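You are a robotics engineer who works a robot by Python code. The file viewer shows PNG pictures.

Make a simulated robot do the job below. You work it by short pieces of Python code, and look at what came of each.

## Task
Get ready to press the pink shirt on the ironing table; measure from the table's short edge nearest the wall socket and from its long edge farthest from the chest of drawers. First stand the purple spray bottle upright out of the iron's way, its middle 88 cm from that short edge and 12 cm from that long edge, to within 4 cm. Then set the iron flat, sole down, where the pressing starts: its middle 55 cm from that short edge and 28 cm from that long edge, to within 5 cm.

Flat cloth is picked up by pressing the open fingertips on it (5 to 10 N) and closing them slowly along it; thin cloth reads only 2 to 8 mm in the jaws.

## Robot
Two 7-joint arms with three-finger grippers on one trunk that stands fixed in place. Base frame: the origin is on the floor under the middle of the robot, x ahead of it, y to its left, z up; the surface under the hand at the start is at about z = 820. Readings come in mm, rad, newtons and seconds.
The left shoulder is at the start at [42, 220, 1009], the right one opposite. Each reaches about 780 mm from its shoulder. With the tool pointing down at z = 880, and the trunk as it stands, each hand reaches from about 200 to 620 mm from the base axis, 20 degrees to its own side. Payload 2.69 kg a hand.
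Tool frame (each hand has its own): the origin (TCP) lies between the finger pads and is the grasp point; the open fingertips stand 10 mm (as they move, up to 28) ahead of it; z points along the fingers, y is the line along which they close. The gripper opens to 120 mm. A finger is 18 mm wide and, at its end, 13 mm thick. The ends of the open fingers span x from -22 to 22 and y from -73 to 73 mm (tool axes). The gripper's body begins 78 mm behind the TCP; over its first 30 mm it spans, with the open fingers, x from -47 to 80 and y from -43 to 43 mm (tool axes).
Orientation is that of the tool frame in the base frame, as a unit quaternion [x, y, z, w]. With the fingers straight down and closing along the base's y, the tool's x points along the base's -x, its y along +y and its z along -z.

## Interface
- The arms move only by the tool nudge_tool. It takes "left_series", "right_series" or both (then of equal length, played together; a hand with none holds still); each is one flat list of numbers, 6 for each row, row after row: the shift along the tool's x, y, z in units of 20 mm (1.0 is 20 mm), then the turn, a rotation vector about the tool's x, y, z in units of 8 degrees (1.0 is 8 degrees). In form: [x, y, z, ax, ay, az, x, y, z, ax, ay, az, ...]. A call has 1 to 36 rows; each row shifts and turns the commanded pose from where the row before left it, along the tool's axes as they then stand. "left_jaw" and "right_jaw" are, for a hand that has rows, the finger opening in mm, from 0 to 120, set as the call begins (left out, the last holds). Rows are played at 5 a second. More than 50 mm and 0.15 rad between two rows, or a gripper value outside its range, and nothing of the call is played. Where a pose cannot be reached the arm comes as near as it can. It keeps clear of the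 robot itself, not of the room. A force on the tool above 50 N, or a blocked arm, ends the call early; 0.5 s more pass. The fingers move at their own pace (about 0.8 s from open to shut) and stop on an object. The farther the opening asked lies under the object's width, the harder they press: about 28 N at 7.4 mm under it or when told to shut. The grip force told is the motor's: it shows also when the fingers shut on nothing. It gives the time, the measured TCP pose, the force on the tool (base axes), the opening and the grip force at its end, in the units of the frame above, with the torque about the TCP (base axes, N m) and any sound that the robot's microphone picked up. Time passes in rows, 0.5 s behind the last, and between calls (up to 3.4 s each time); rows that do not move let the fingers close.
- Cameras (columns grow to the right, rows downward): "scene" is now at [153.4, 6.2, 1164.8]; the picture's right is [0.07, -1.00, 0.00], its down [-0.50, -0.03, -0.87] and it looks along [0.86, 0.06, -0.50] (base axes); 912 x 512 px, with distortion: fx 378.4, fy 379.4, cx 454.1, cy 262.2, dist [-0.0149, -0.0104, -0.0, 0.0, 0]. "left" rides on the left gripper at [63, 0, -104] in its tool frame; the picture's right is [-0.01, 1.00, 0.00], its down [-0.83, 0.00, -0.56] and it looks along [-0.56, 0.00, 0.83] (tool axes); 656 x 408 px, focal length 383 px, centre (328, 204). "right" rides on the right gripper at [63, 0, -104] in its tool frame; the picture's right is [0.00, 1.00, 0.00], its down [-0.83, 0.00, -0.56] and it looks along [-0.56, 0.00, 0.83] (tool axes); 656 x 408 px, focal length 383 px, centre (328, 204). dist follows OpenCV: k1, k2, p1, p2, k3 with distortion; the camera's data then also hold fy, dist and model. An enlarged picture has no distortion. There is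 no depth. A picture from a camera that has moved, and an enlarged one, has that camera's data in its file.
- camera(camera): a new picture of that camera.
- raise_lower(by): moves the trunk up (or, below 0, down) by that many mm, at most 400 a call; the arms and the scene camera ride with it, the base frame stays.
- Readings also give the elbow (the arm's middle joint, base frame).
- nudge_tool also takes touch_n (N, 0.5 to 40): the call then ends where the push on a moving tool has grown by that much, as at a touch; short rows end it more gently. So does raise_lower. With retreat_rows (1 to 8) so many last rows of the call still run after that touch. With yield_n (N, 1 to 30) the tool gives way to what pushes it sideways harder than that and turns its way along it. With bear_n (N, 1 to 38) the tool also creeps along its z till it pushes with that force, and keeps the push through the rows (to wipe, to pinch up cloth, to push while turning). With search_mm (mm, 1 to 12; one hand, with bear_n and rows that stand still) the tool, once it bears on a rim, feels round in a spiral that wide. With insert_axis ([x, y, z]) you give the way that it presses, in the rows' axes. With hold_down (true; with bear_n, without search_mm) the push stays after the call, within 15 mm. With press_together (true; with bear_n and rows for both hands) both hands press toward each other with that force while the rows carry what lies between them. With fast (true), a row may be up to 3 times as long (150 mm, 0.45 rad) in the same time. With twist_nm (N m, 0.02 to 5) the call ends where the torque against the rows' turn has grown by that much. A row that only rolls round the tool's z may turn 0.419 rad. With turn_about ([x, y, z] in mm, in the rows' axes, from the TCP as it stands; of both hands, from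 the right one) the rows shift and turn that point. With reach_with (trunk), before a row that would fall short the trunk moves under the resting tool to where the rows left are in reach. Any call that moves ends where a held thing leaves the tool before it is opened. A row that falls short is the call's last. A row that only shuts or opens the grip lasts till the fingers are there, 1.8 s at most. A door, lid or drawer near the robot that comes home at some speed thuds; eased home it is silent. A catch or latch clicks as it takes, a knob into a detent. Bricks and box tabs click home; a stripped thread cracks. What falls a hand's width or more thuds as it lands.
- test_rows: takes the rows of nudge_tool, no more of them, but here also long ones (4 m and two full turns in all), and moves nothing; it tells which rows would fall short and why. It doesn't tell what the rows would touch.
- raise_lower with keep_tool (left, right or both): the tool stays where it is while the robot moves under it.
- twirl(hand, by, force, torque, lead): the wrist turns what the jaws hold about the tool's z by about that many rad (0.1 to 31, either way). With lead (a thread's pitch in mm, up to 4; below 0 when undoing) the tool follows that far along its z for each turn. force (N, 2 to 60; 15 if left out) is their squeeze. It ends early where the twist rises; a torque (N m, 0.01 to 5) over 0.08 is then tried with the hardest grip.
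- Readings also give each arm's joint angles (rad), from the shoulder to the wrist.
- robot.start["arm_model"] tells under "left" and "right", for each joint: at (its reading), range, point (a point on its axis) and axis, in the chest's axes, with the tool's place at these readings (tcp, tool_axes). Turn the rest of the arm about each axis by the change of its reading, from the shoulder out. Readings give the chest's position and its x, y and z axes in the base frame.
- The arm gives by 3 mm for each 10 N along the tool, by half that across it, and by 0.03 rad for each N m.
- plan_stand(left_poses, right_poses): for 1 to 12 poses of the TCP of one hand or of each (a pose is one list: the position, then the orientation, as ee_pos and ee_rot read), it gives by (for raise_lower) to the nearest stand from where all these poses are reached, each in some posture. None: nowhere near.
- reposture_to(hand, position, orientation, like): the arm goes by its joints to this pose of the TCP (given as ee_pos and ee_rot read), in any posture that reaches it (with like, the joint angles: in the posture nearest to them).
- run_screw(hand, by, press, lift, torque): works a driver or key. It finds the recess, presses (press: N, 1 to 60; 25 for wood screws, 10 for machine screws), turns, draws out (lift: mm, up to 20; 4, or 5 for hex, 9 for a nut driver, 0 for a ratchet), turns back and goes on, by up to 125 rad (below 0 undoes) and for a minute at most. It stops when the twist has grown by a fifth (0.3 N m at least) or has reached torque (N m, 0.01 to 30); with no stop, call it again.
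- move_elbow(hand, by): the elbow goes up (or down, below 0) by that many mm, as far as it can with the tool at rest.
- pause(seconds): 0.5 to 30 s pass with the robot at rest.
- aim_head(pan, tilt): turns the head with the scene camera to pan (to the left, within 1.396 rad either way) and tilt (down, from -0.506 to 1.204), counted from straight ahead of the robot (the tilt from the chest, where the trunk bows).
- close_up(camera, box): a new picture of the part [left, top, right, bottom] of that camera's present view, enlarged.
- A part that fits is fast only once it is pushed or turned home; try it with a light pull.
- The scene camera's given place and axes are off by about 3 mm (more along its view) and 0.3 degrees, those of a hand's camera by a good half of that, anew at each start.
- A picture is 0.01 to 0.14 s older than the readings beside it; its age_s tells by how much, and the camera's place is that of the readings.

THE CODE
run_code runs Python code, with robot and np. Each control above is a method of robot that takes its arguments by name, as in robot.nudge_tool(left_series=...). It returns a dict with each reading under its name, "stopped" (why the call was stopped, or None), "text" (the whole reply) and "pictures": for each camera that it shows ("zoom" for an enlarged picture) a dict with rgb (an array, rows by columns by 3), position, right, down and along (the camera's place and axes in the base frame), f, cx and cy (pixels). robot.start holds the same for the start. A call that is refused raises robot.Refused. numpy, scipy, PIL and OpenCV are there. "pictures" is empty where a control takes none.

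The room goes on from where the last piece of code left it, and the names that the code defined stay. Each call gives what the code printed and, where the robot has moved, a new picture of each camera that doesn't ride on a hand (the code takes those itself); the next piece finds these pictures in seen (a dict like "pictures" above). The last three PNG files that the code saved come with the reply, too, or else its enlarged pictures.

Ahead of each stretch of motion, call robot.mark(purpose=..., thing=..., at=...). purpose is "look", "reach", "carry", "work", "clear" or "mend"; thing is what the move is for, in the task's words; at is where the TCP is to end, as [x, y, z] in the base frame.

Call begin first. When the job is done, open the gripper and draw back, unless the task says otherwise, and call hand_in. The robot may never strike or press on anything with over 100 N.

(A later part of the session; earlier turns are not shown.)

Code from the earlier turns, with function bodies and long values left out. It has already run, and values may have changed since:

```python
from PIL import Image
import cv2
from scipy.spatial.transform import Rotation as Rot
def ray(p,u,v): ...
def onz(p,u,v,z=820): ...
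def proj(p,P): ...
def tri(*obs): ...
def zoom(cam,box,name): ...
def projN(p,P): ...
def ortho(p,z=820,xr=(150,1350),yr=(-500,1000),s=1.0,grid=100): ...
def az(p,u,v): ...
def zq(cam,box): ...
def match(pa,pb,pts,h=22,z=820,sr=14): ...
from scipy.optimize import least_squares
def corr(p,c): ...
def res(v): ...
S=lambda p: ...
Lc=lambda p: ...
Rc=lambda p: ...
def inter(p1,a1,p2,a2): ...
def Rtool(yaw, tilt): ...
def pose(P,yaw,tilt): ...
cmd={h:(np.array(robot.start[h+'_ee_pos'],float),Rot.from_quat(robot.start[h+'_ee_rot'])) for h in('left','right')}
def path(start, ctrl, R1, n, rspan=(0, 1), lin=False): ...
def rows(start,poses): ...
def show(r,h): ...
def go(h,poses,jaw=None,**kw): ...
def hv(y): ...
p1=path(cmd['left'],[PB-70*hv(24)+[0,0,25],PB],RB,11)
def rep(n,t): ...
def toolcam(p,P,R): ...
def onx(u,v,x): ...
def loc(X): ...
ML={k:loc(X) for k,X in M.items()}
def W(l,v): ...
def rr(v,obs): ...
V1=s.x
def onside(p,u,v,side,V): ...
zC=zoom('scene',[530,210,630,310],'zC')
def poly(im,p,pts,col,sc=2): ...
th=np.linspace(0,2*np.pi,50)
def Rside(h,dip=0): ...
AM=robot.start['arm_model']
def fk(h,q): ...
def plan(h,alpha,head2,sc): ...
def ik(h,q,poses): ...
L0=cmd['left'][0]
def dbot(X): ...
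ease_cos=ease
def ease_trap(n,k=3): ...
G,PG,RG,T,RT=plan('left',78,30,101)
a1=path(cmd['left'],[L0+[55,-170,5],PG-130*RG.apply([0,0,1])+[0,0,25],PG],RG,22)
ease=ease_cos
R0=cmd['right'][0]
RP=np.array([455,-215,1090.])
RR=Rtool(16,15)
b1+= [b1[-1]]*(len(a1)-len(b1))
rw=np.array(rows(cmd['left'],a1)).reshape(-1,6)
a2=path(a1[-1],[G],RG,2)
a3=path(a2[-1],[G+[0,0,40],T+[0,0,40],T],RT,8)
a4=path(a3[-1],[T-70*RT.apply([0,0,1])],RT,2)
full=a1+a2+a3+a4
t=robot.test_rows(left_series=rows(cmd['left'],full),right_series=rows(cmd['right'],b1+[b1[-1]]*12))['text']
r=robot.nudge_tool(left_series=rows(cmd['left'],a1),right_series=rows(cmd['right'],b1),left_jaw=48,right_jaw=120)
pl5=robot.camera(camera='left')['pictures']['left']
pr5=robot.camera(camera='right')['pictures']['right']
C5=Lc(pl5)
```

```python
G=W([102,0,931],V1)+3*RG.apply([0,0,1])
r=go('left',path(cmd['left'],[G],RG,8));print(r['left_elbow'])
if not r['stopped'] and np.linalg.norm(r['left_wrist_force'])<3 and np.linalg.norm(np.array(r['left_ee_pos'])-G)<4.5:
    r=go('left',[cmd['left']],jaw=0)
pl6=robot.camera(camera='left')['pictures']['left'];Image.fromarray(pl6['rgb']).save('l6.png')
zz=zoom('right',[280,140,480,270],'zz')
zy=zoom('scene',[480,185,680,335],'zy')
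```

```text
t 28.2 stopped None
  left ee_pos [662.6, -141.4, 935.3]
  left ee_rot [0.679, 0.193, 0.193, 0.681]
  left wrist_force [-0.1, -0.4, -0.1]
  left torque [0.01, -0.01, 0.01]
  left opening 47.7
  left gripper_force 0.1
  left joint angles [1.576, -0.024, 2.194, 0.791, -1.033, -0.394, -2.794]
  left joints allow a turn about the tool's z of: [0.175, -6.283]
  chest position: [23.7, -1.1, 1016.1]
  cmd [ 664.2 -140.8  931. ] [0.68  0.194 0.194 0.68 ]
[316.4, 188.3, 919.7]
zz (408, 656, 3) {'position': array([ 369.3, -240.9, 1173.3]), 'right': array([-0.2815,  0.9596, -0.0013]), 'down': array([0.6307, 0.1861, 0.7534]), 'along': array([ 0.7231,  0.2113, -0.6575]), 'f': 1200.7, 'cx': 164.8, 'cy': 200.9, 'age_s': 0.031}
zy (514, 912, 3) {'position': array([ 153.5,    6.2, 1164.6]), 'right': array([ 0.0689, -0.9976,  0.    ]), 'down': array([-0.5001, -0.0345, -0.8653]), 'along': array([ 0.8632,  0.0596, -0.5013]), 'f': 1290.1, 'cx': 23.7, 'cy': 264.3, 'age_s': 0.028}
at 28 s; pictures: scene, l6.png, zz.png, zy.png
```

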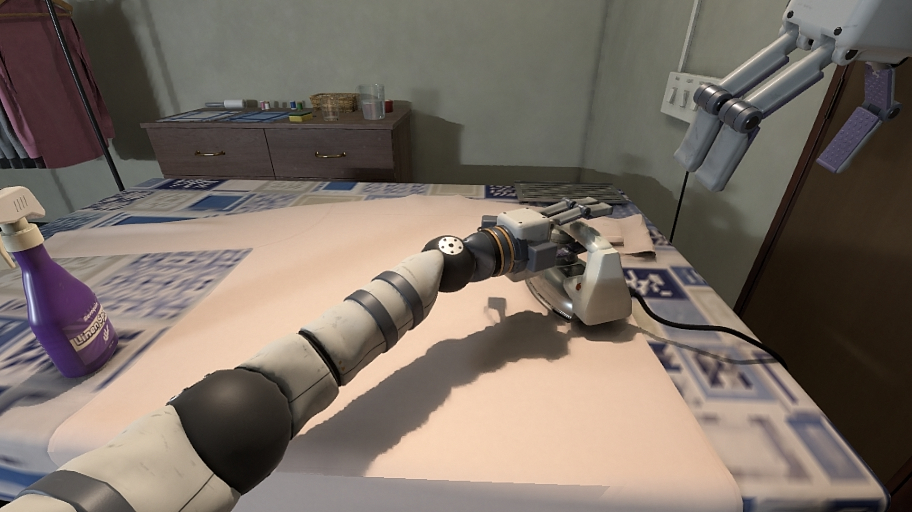

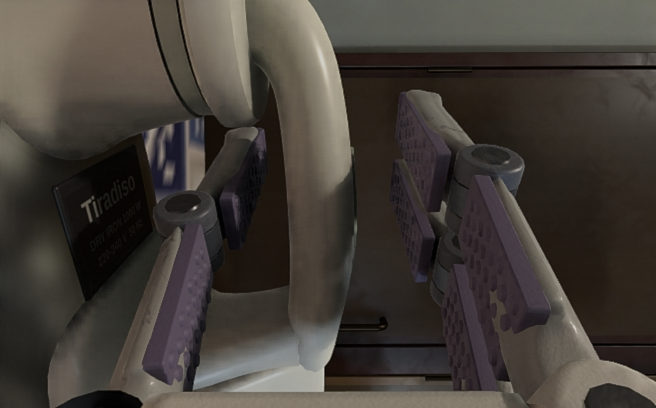

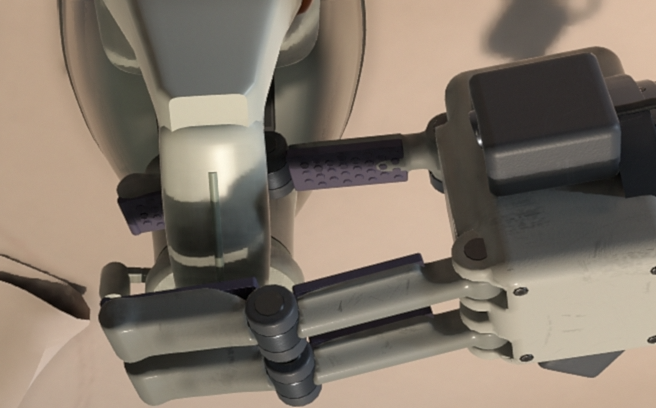

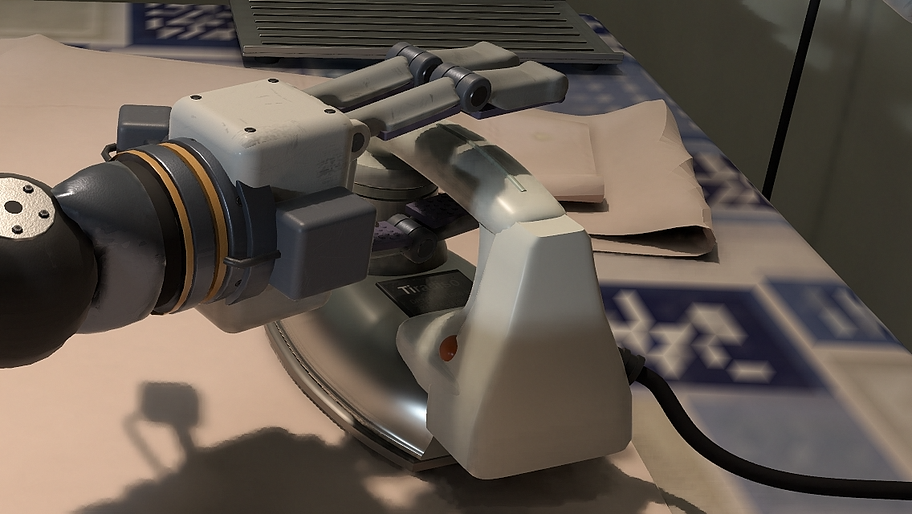

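```python
G2=G+[0,0,-3]
r=go('left',[(G2,RG)]*3,jaw=0);print(r['left_elbow'])
pl7=robot.camera(camera='left')['pictures']['left'];Image.fromarray(pl7['rgb']).save('l7.png')
Pg=np.array(r['left_ee_pos']);Rg=Rot.from_quat(r['left_ee_rot'])
mid_t=Rg.inv().apply(W([122,0,930],V1)-Pg);print('middle in tool',mid_t)
T=np.array([628,167,930])-RT.apply(mid_t);T[2]=G2[2];print(T)
dirn=(T-G2)/np.linalg.norm(T-G2)
UP=G2+[0,0,32]+8*dirn
qa=path(cmd['left'],[G2+[0,0,26],UP],RG,7)
qb=path(qa[-1],[UP+[0,0,14]+40*dirn,T+[0,0,46]-30*dirn,T+[0,0,22]],RT,18,rspan=(0,.92))
print(robot.test_rows(left_series=rows(cmd['left'],qa+qb+[(T+[0,0,-5],RT)]))['text'])
```

```text
t 29.2 stopped None
  left ee_pos [663.3, -142.8, 929.7]
  left ee_rot [0.679, 0.194, 0.192, 0.681]
  left wrist_force [0.8, -0.5, -0.1]
  left torque [-0.05, 0.03, -0.01]
  left opening 21.1
  left gripper_force 27.6
  left joint angles [1.567, -0.03, 2.204, 0.784, -1.028, -0.398, -2.815]
  left joints allow a turn about the tool's z of: [0.175, -6.283]
  chest position: [23.7, -1.1, 1016.1]
  cmd [ 664.2 -140.8  928. ] [0.68  0.194 0.194 0.68 ]
[314.9, 189.3, 914.7]
middle in tool [21.41202861  0.37512677 -0.15427369]
[612.19099098 152.55790862 928.        ]
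every row is in reach
at 29 s; pictures: scene, l7.png
```

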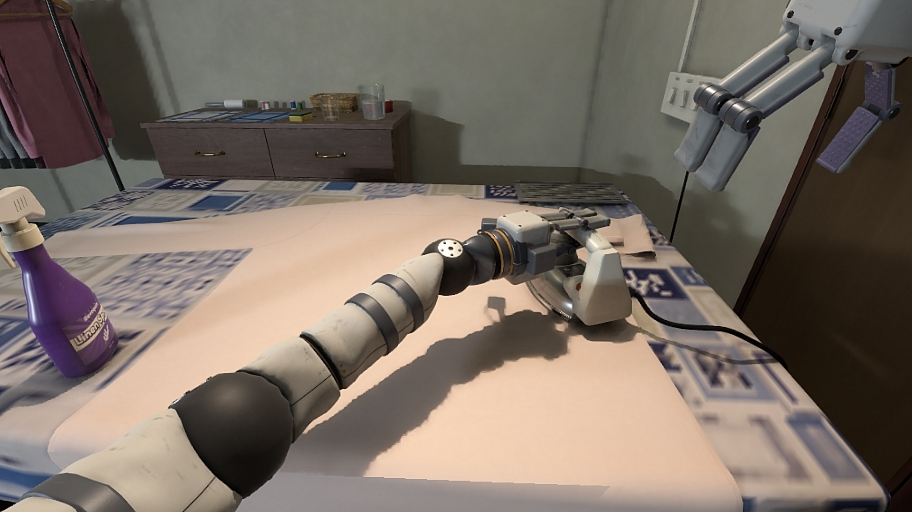

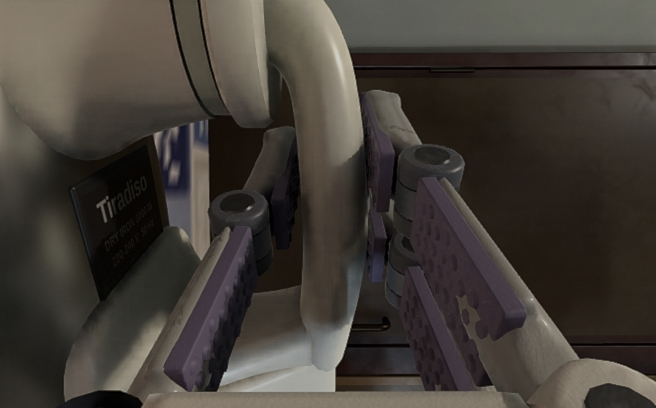

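```python
robot.mark(purpose='carry',thing='iron',at=[float(x) for x in T.round()])
r=go('left',qa);print(r['left_elbow'])
pl8=robot.camera(camera='left')['pictures']['left'];Image.fromarray(pl8['rgb']).save('l8.png')
zy=zoom('scene',[480,165,700,345],'zy')
```

```text
t 31.5 stopped None
  left ee_pos [660.7, -134.5, 962.6]
  left ee_rot [0.677, 0.196, 0.193, 0.682]
  left wrist_force [-0.7, -1.0, -12.9]
  left torque [-0.14, 0.04, 0.08]
  left opening 21.1
  left gripper_force 27.8
  left joint angles [1.641, 0.04, 2.107, 0.876, -1.045, -0.354, -2.644]
  left joints allow a turn about the tool's z of: [0.349, -6.283]
  chest position: [24.0, -0.9, 1014.6]
  cmd [ 662.8 -132.9  960. ] [0.68  0.194 0.194 0.68 ]
[325.0, 207.4, 931.2]
zy (514, 912, 3) {'position': array([ 154.5,    5.9, 1164.5]), 'right': array([ 6.890e-02, -9.976e-01, -3.000e-04]), 'down': array([-0.5008, -0.0343, -0.8649]), 'along': array([ 0.8628,  0.0597, -0.502 ]), 'f': 1072.2, 'cx': 67.3, 'cy': 277.4, 'age_s': 0.046}
at 31 s; pictures: scene, l8.png, zy.png
```

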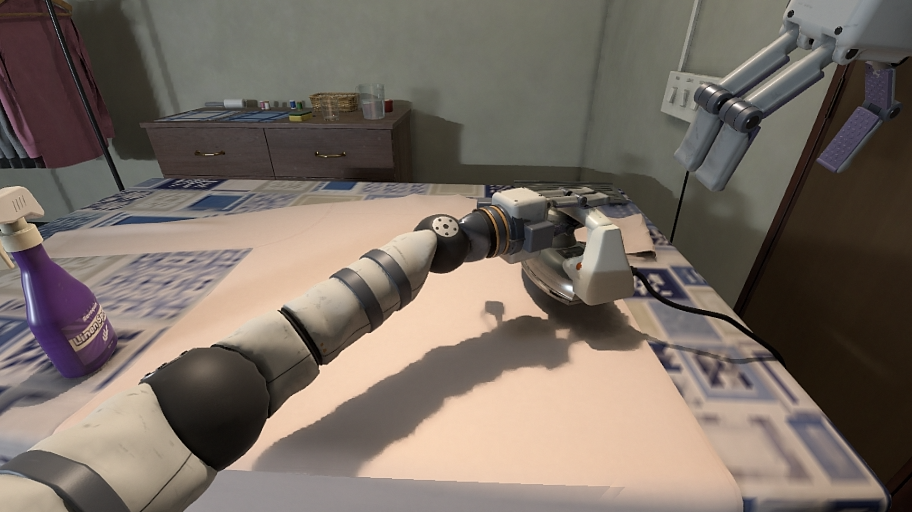

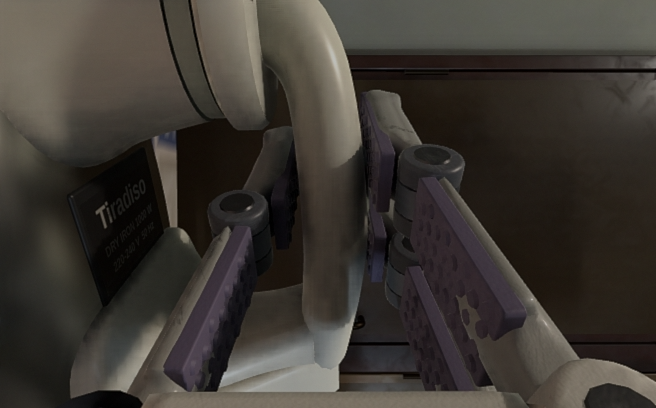

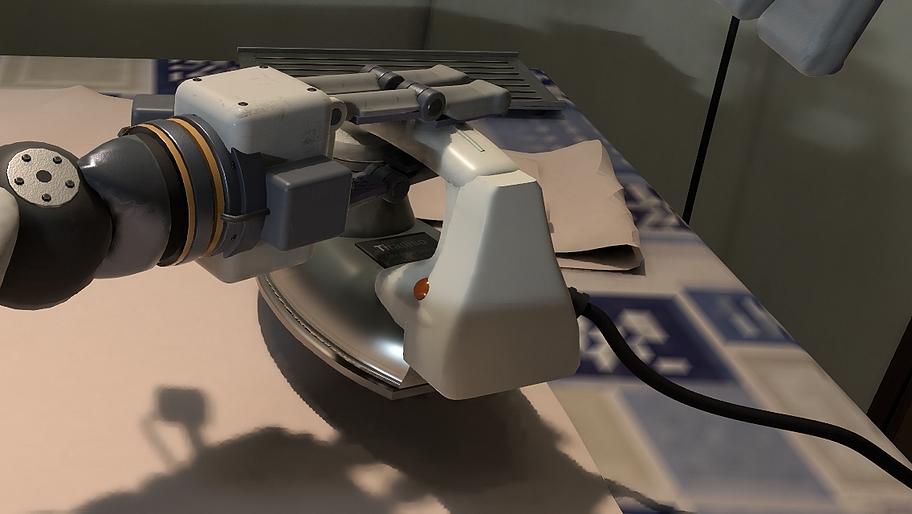

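```python
r=go('left',qb);print(r['left_elbow'])
pl9=robot.camera(camera='left')['pictures']['left'];Image.fromarray(pl9['rgb']).save('l9.png')
zy=zoom('scene',[260,165,480,345],'zy')
```

```text
t 35.5 stopped None
  left ee_pos [613.1, 152.3, 952.5]
  left ee_rot [0.657, 0.256, 0.251, 0.663]
  left wrist_force [0.3, -2.0, -12.5]
  left torque [-0.22, -0.03, 0.07]
  left opening 21.1
  left gripper_force 27.9
  left joint angles [1.358, 0.866, 2.264, 1.569, -0.929, -0.361, -2.555]
  left joints allow a turn about the tool's z of: [0.524, -6.283]
  chest position: [24.0, -0.5, 1014.6]
  cmd [612.2 152.6 950. ] [0.66  0.253 0.253 0.66 ]
[220.4, 426.4, 910.0]
zy (514, 912, 3) {'position': array([ 154.5,    6.3, 1164.5]), 'right': array([ 0.0689, -0.9976,  0.    ]), 'down': array([-0.5009, -0.0346, -0.8648]), 'along': array([ 0.8628,  0.0596, -0.5021]), 'f': 1076.5, 'cx': 696.8, 'cy': 277.3, 'age_s': 0.031}
at 36 s; pictures: scene, l9.png, zy.png
```

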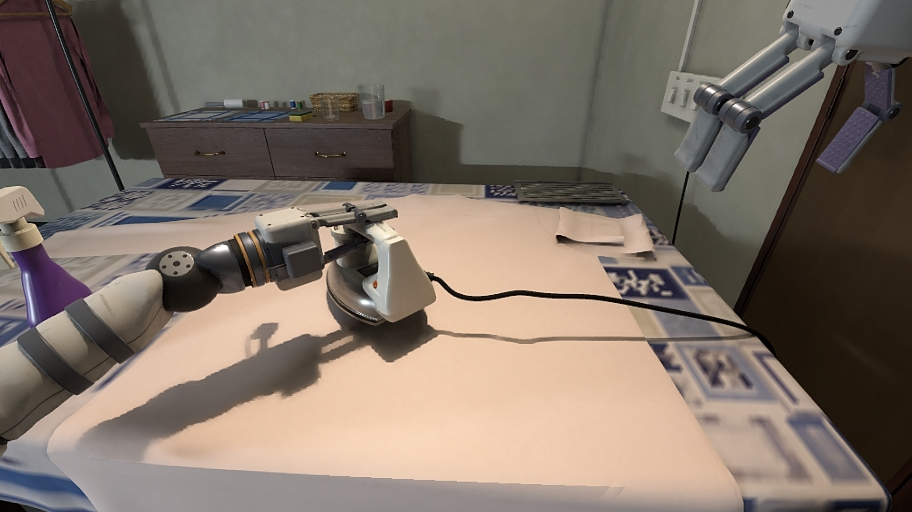

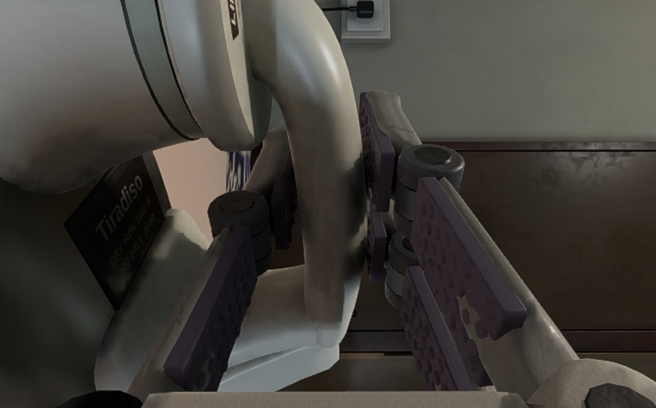

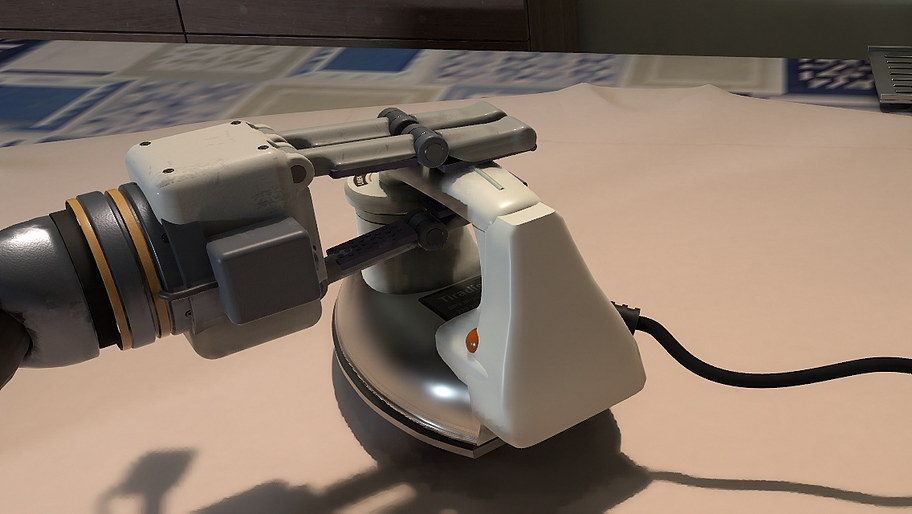

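```python
r=go('left',path(cmd['left'],[T+[0,0,-3]],RT,7,lin=True),touch_n=14);print(r['left_elbow'])
pl10=robot.camera(camera='left')['pictures']['left'];Image.fromarray(cv2.resize(pl10['rgb'],None,fx=2,fy=2,interpolation=cv2.INTER_CUBIC)).save('l10.png')
zy=zoom('scene',[280,185,460,345],'zy')
```

```text
t 37.9 stopped stopped in row 7 (left hand): the force on the tool changed by as much as was asked; the commanded pose now lies on the row's line, as far along as the tool got
  left ee_pos [612.2, 150.3, 931.5]
  left ee_rot [0.658, 0.252, 0.253, 0.662]
  left wrist_force [0.0, -2.3, -4.9]
  left torque [-0.1, -0.05, 0.01]
  left opening 21.1
  left gripper_force 28.0
  left joint angles [1.285, 0.84, 2.313, 1.55, -0.901, -0.375, -2.646]
  left joints allow a turn about the tool's z of: [0.524, -6.283]
  chest position: [24.0, 0.8, 1016.2]
  stopped in row 7 (left hand): the force on the tool changed by as much as was asked; the commanded pose now lies on the row's line, as far along as the tool got
  cmd [612.2 150.3 931.5] [0.658 0.252 0.253 0.662]
[216.5, 422.8, 890.7]
zy (514, 912, 3) {'position': array([ 153.7,    6. , 1164.5]), 'right': array([ 6.890e-02, -9.976e-01, -2.000e-04]), 'down': array([-0.5002, -0.0344, -0.8652]), 'along': array([ 0.8632,  0.0597, -0.5014]), 'f': 1212.1, 'cx': 726.6, 'cy': 247.8, 'age_s': 0.029}
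at 38 s; pictures: scene, l10.png, zy.png
```

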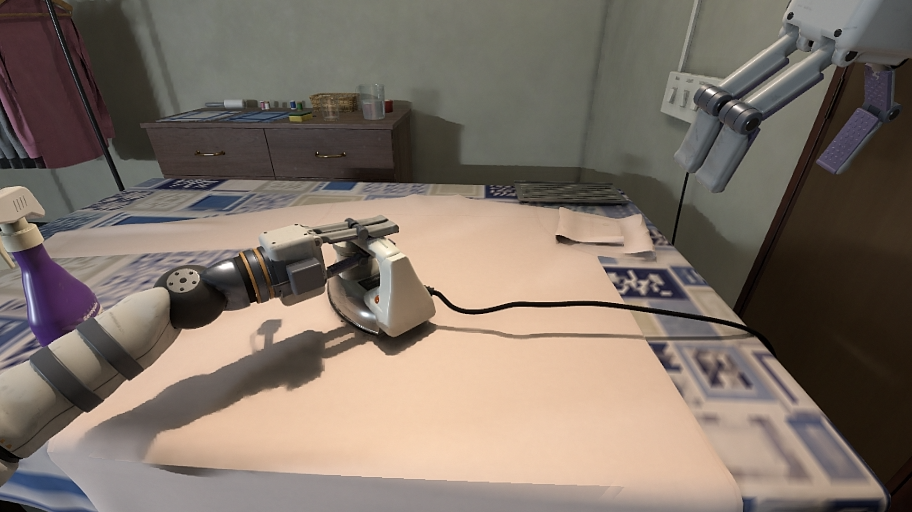

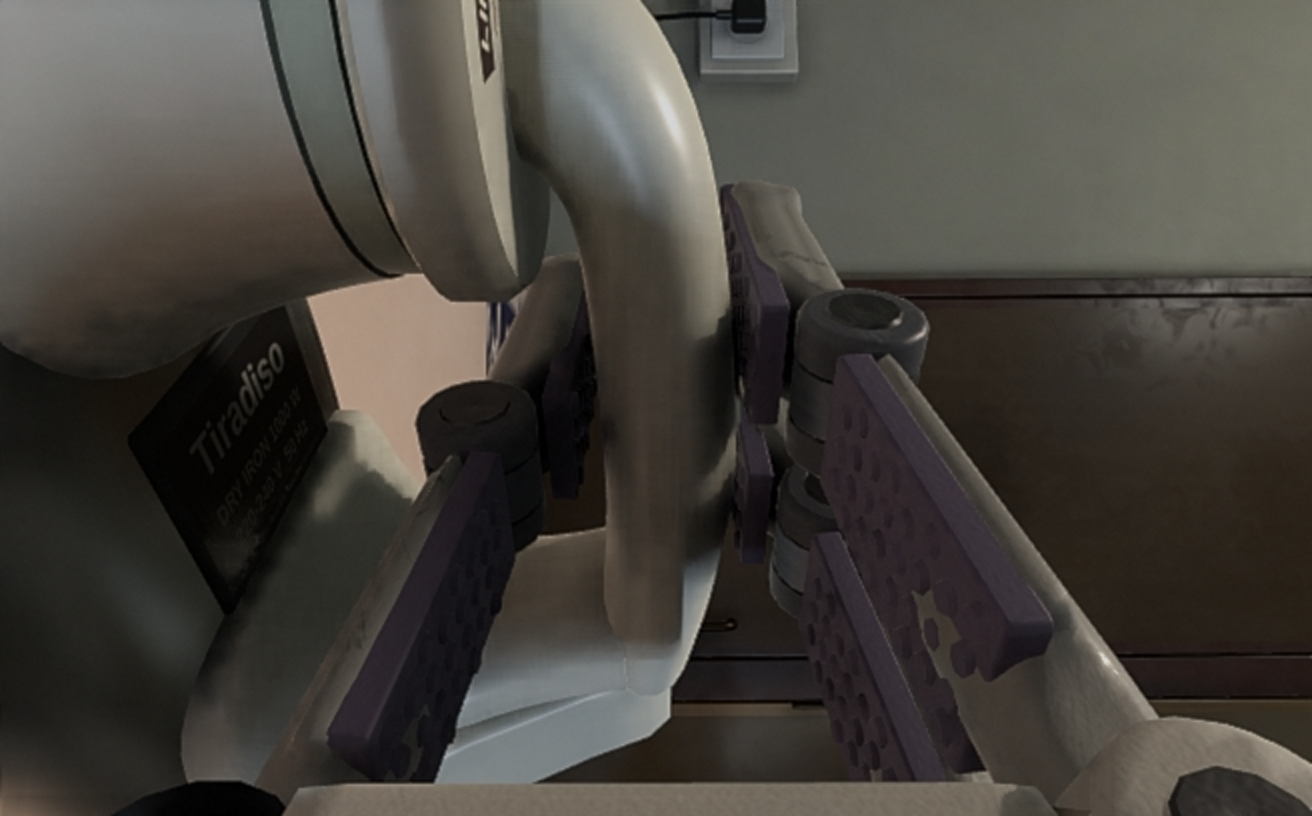

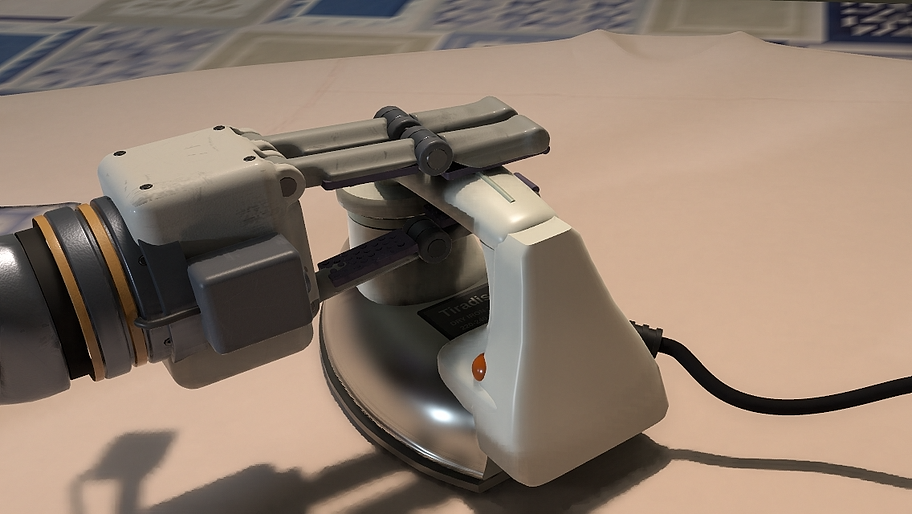

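```python
A=S(zy);C=Lc(pl10)
obs=[('sole',A,480,493),('lamp',A,479,367),('bbL',A,524,483),('bbR',A,666,414),('hrL',A,510,233),('hrR',A,556,216),('plate',A,416,312),('plate',C,128/2,437/2),('hrL',C,671/2,686/2),('d1',C,486/2,83/2)]
s=least_squares(rr,[530,90,40],args=(obs,));V2=s.x;print(V2,np.abs(s.fun).max(),'middle',W([122,0,0],V2))
Pm=np.array(r['left_ee_pos']);Rm=Rot.from_quat(r['left_ee_rot'])
print('dial centre in tool',Rm.inv().apply(W([150,0,908],V2)-Pm),'rear post',Rm.inv().apply(W([60,0,908],V2)-Pm))
CP=np.array(r['chest position']);CA=np.array(r['chest axes']).T
zt=RT.apply([0,0,1]);xt=RT.apply([1,0,0])
P0=np.array([612.2,151.0,928.5])
OUT=P0-70*zt-6*xt
END=OUT+[-25,-10,170];RE=Rside(-42,15)
c1=[(P0,RT)]*3+path((P0,RT),[P0-55*zt-5*xt,OUT-10*zt,END],RE,13,rspan=(.4,1))
for q,pts,P in ik('left',r['left_joint angles'],c1):
    print(q.round(2),'elbow',pts[3].round(),'wrist',pts[5].round(),'tcp',P.round(),'back',round((P0-P)@zt),'bottle',round(min(dbot(a+(b-a)*t) for a,b in((pts[3],pts[5]),(pts[5],P)) for t in np.linspace(0,1,12))))
print(robot.test_rows(left_series=rows(cmd['left'],c1))['text'])
```

```text
[538.95894043  86.64738178  45.06043218] 2.691100956329432 middle [625.13493044 173.00535041   0.        ]
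dial centre in tool [ 52.75992065 -23.40568349  -9.96747299] rear post [-37.1006653  -23.49766863  -4.96081415]
[ 1.29  0.84  2.3   1.55 -0.91 -0.37 -2.64] elbow [220. 424. 894.] wrist [465. 315. 928.] tcp [612. 151. 928.] back 0 bottle 123
[ 1.29  0.84  2.3   1.55 -0.91 -0.37 -2.64] elbow [220. 424. 894.] wrist [465. 315. 928.] tcp [612. 151. 928.] back 0 bottle 123
[ 1.29  0.84  2.3   1.55 -0.91 -0.37 -2.64] elbow [220. 424. 894.] wrist [465. 315. 928.] tcp [612. 151. 928.] back 0 bottle 123
[ 1.28  0.85  2.3   1.56 -0.91 -0.37 -2.64] elbow [217. 426. 894.] wrist [462. 317. 929.] tcp [610. 153. 928.] back 3 bottle 122
[ 1.26  0.88  2.32  1.59 -0.89 -0.37 -2.65] elbow [209. 432. 894.] wrist [455. 324. 928.] tcp [602. 160. 928.] back 14 bottle 119
[ 1.21  0.93  2.36  1.64 -0.87 -0.37 -2.66] elbow [196. 442. 894.] wrist [442. 336. 928.] tcp [590. 172. 928.] back 30 bottle 114
[ 1.14  0.99  2.42  1.7  -0.83 -0.38 -2.69] elbow [179. 454. 895.] wrist [427. 350. 928.] tcp [574. 187. 928.] back 52 bottle 106
[ 1.09  1.05  2.47  1.76 -0.79 -0.39 -2.69] elbow [163. 466. 902.] wrist [411. 364. 937.] tcp [559. 200. 937.] back 72 bottle 100
[ 1.22  1.13  2.38  1.81 -0.84 -0.35 -2.54] elbow [162. 475. 928.] wrist [404. 363. 968.] tcp [553. 200. 965.] back 76 bottle 99
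[ 1.46  1.2   2.18  1.86 -1.   -0.33 -2.25] elbow [162. 484. 962.] wrist [ 397.  358. 1009.] tcp [549. 198. 993.] back 78 bottle 105
[ 1.67  1.22  2.05  1.89 -1.19 -0.38 -1.96] elbow [164. 486. 987.] wrist [ 391.  352. 1048.] tcp [ 545.  196. 1021.] back 79 bottle 112
[ 1.81  1.21  2.01  1.9  -1.33 -0.48 -1.76] elbow [ 169.  485. 1003.] wrist [ 386.  346. 1084.] tcp [ 542.  194. 1047.] back 79 bottle 123
[ 1.9   1.19  2.    1.89 -1.39 -0.58 -1.64] elbow [ 175.  482. 1014.] wrist [ 382.  340. 1114.] tcp [ 539.  192. 1068.] back 79 bottle 136
[ 1.97  1.17  2.    1.87 -1.42 -0.66 -1.58] elbow [ 181.  479. 1022.] wrist [ 380.  335. 1137.] tcp [ 537.  190. 1085.] back 79 bottle 147
[ 2.01  1.15  2.01  1.86 -1.43 -0.71 -1.54] elbow [ 185.  476. 1028.] wrist [ 378.  332. 1151.] tcp [ 536.  189. 1095.] back 79 bottle 153
[ 2.02  1.14  2.01  1.85 -1.43 -0.73 -1.53] elbow [ 186.  475. 1030.] wrist [ 378.  331. 1156.] tcp [ 536.  189. 1098.] back 79 bottle 155
every row is in reach
at 38 s; pictures: scene
```

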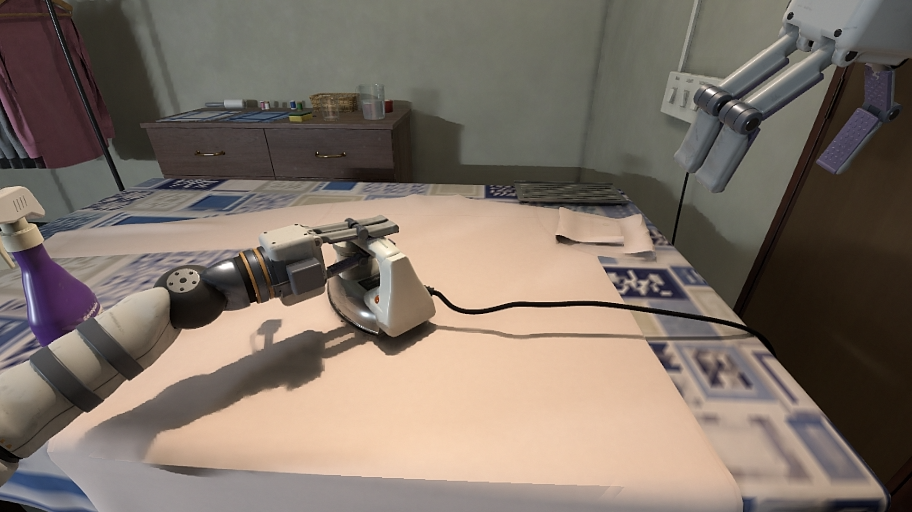

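```python
c1=[(P0,RT)]*4+path((P0,RT),[P0-62*zt-5*xt,OUT-14*zt,END],RE,14,rspan=(.4,1))
robot.mark(purpose='clear',thing='iron',at=[float(x) for x in END.round()])
r=go('left',c1,jaw=52);print(r['left_elbow'])
zF=zoom('scene',[290,195,470,355],'zF')
zG=zoom('scene',[0,160,200,400],'zG')
zH=zoom('scene',[640,50,780,250],'zH')
```

```text
t 42.6 stopped None
  left ee_pos [537.0, 191.5, 1096.9]
  left ee_rot [0.725, 0.321, 0.245, 0.557]
  left wrist_force [0.9, -0.3, 0.2]
  left torque [0.0, -0.01, 0.0]
  left opening 51.4
  left gripper_force 0.0
  left joint angles [2.082, 1.155, 1.922, 1.84, -1.377, -0.696, -1.573]
  left joints allow a turn about the tool's z of: [1.396, -4.538]
  chest position: [23.9, 1.0, 1016.2]
  cmd [ 535.9  189.  1098.5] [0.725 0.323 0.248 0.556]
[178.6, 478.1, 1038.5]
zF (514, 912, 3) {'position': array([ 153.6,    6.2, 1164.5]), 'right': array([ 0.0689, -0.9976,  0.    ]), 'down': array([-0.5001, -0.0345, -0.8653]), 'along': array([ 0.8632,  0.0596, -0.5013]), 'f': 1213.5, 'cx': 694.7, 'cy': 215.5, 'age_s': 0.052}
zG (514, 912, 3) {'position': array([ 153.6,    6.2, 1164.5]), 'right': array([ 0.0689, -0.9976,  0.    ]), 'down': array([-0.5001, -0.0345, -0.8653]), 'along': array([ 0.8632,  0.0596, -0.5013]), 'f': 765.6, 'cx': 1041.5, 'cy': 218.1, 'age_s': 0.052}
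zH (514, 912, 3) {'position': array([ 153.6,    6.2, 1164.5]), 'right': array([ 0.0689, -0.9976,  0.    ]), 'down': array([-0.5001, -0.0345, -0.8653]), 'along': array([ 0.8632,  0.0596, -0.5013]), 'f': 944.3, 'cx': -196.2, 'cy': 544.2, 'age_s': 0.052}
at 43 s; pictures: scene, zF.png, zG.png, zH.png
```

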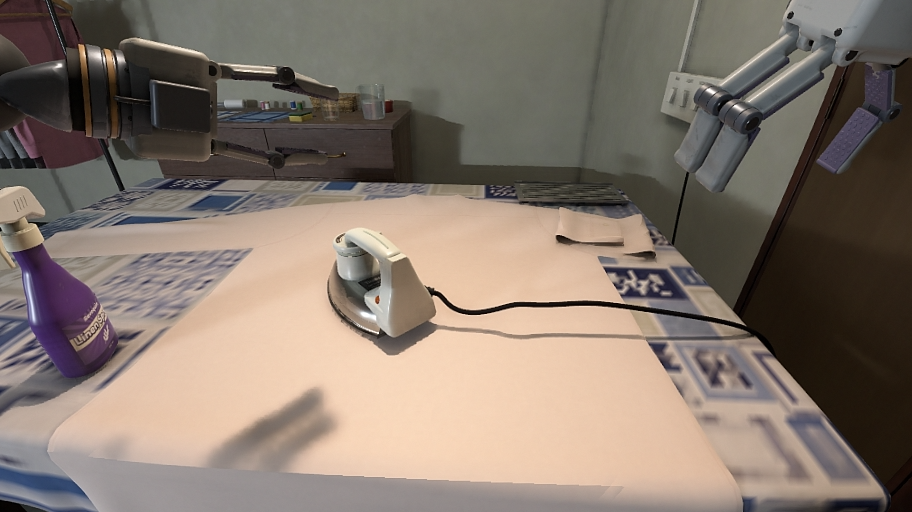

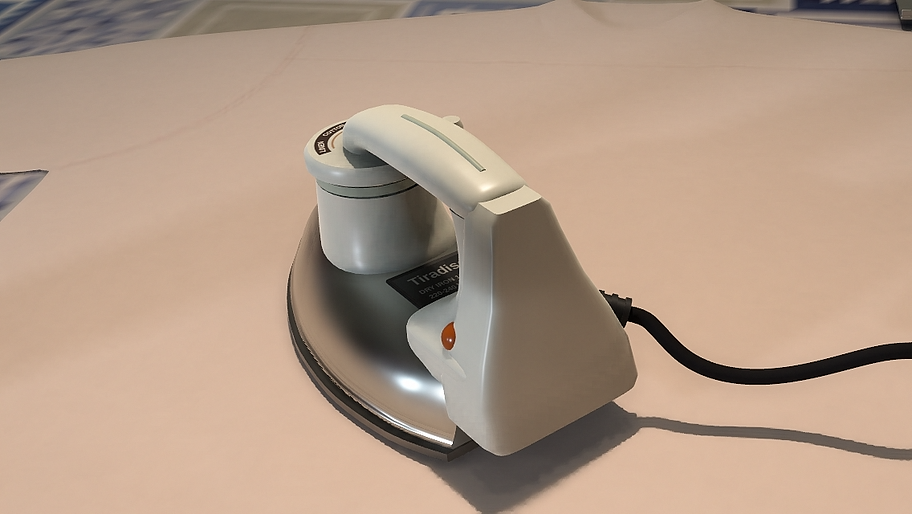

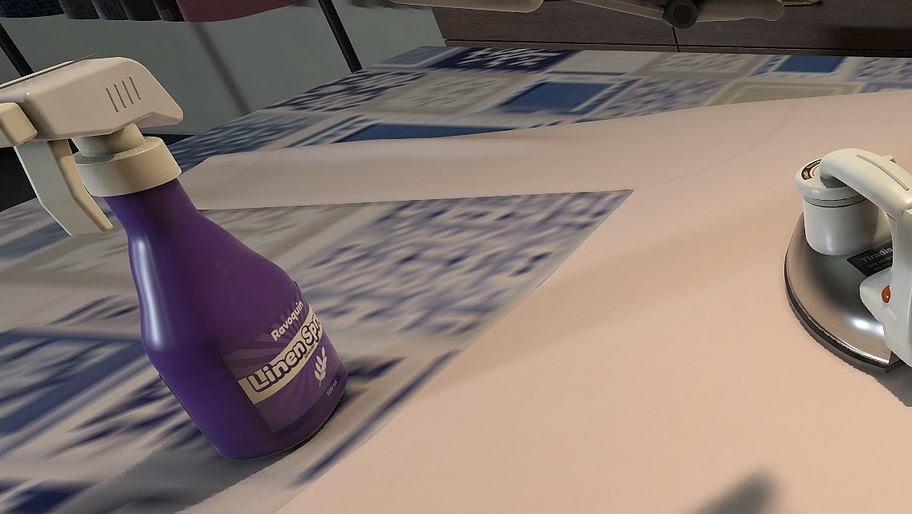

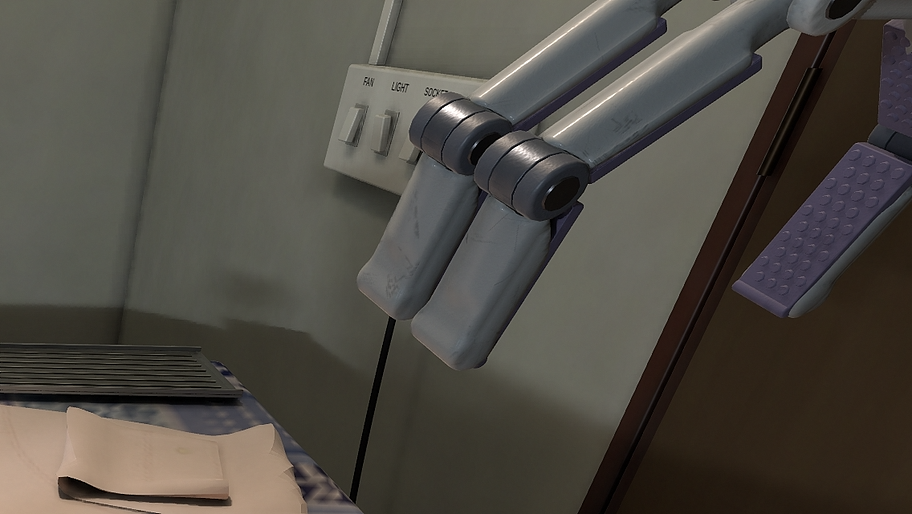

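```python
A=S(zF)
obs=[('sole',A,448,461),('lamp',A,448,336),('bbL',A,494,453),('bbR',A,635,383),('hrL',A,479,202),('hrR',A,526,185),('plate',A,386,280),('sf',A,404,116),('d1',A,319,154)]
s=least_squares(rr,V2,args=(obs,));V3=s.x;m=W([122,0,0],V3)
print('iron',V3,np.abs(s.fun).max(),'from short',m[1]+383,'from long',m[0]-347)
print('lever expected px',proj(A,W(ML['lever'],V3)))
pl=robot.camera(camera='left')['pictures']['left'];Image.fromarray(pl['rgb']).save('lF.png')
im=S(zG)['rgb'].copy()
Bc=np.array([468,497,822.])
poly(im,S(zG),[Bc+41*np.cos(t)*hv(24)+26*np.sin(t)*hv(114) for t in th],(0,255,0),1)
poly(im,S(zG),[Bc,Bc+[0,0,222]],(0,255,0),1)
Image.fromarray(im).save('bF.png')
Image.fromarray(ortho(S(seen['scene']),xr=(250,1250),yr=(-450,950))).save('oF.png')
```

```text
iron [538.54613496  86.03266409  45.19598602] 0.8044822309739885 from short 555.5942712376939 from long 277.5175730496941
lever expected px [449.71251081 120.98372271]
at 43 s; pictures: lF.png, bF.png, oF.png
```

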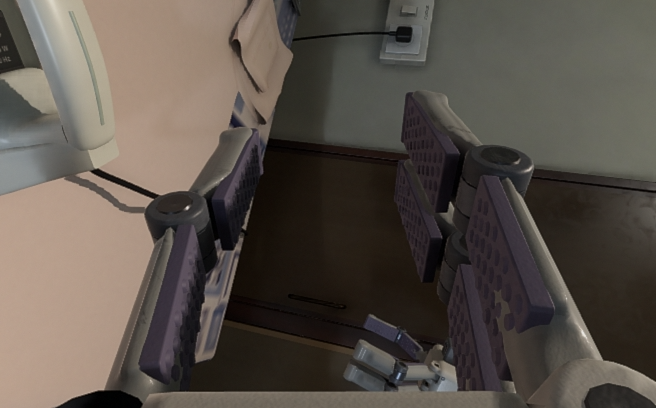

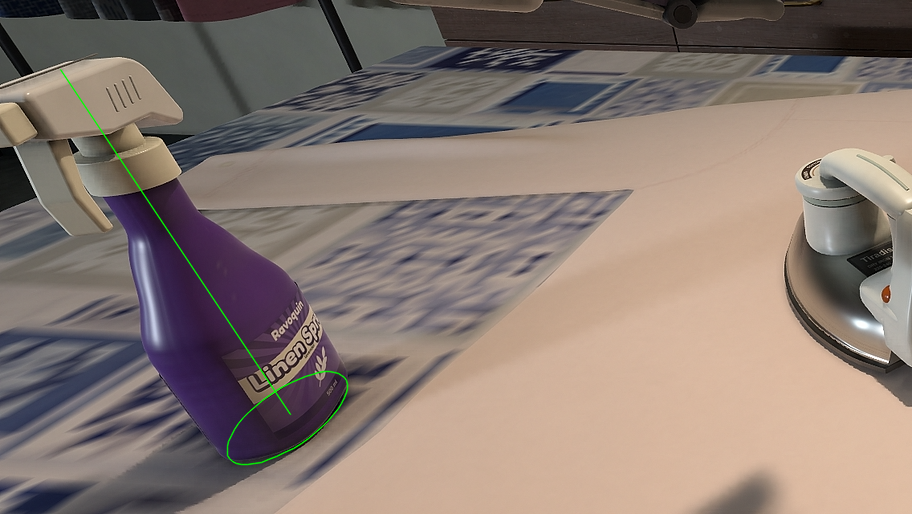

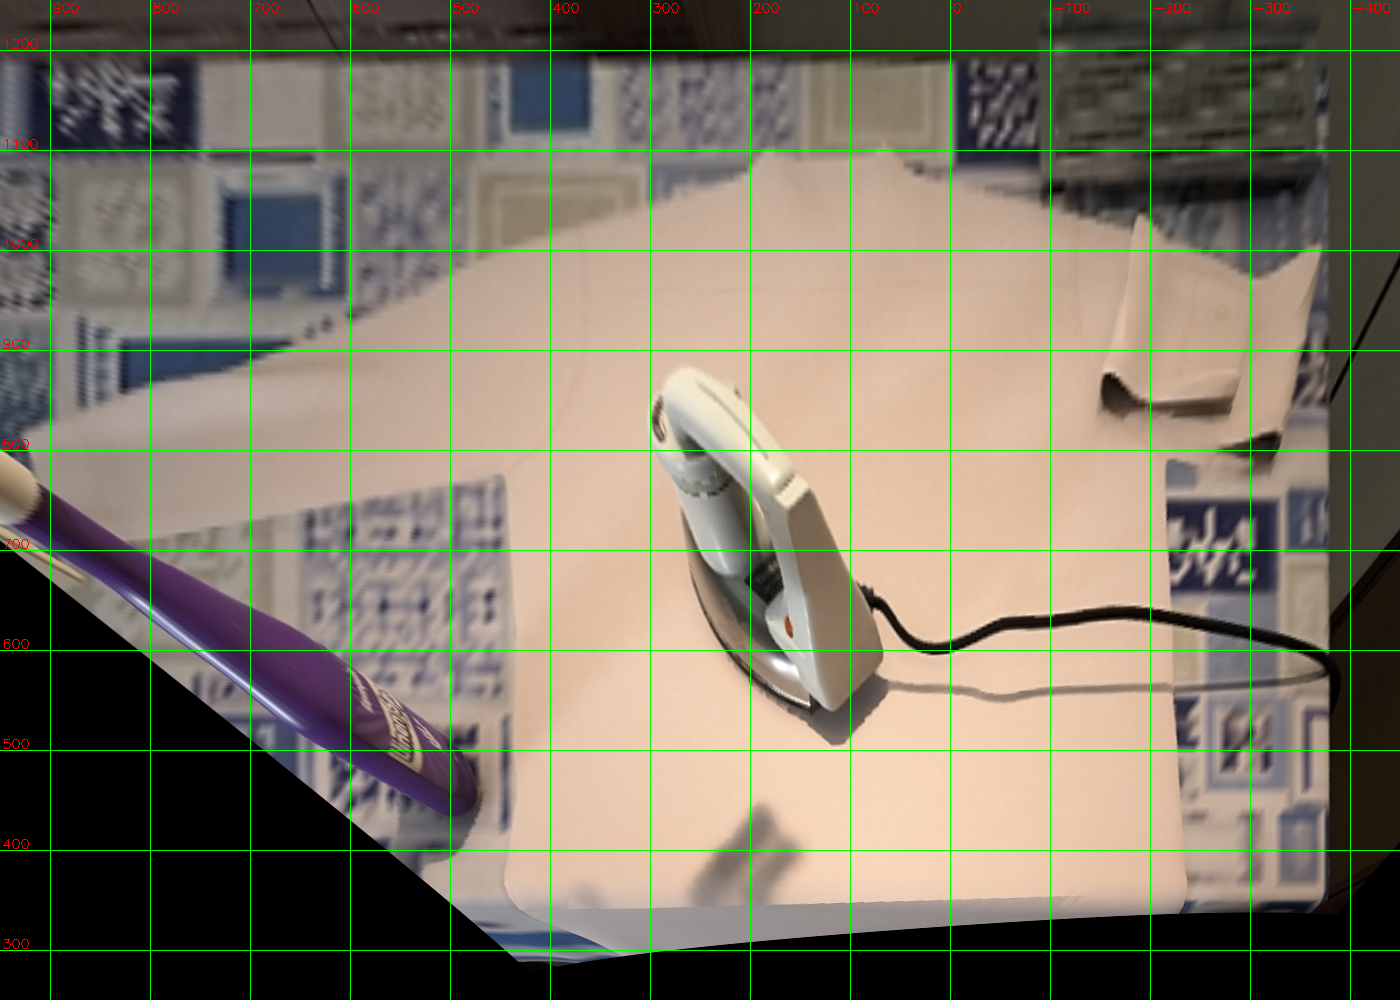

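Request:
hand_in()

```text
Handed in.
```

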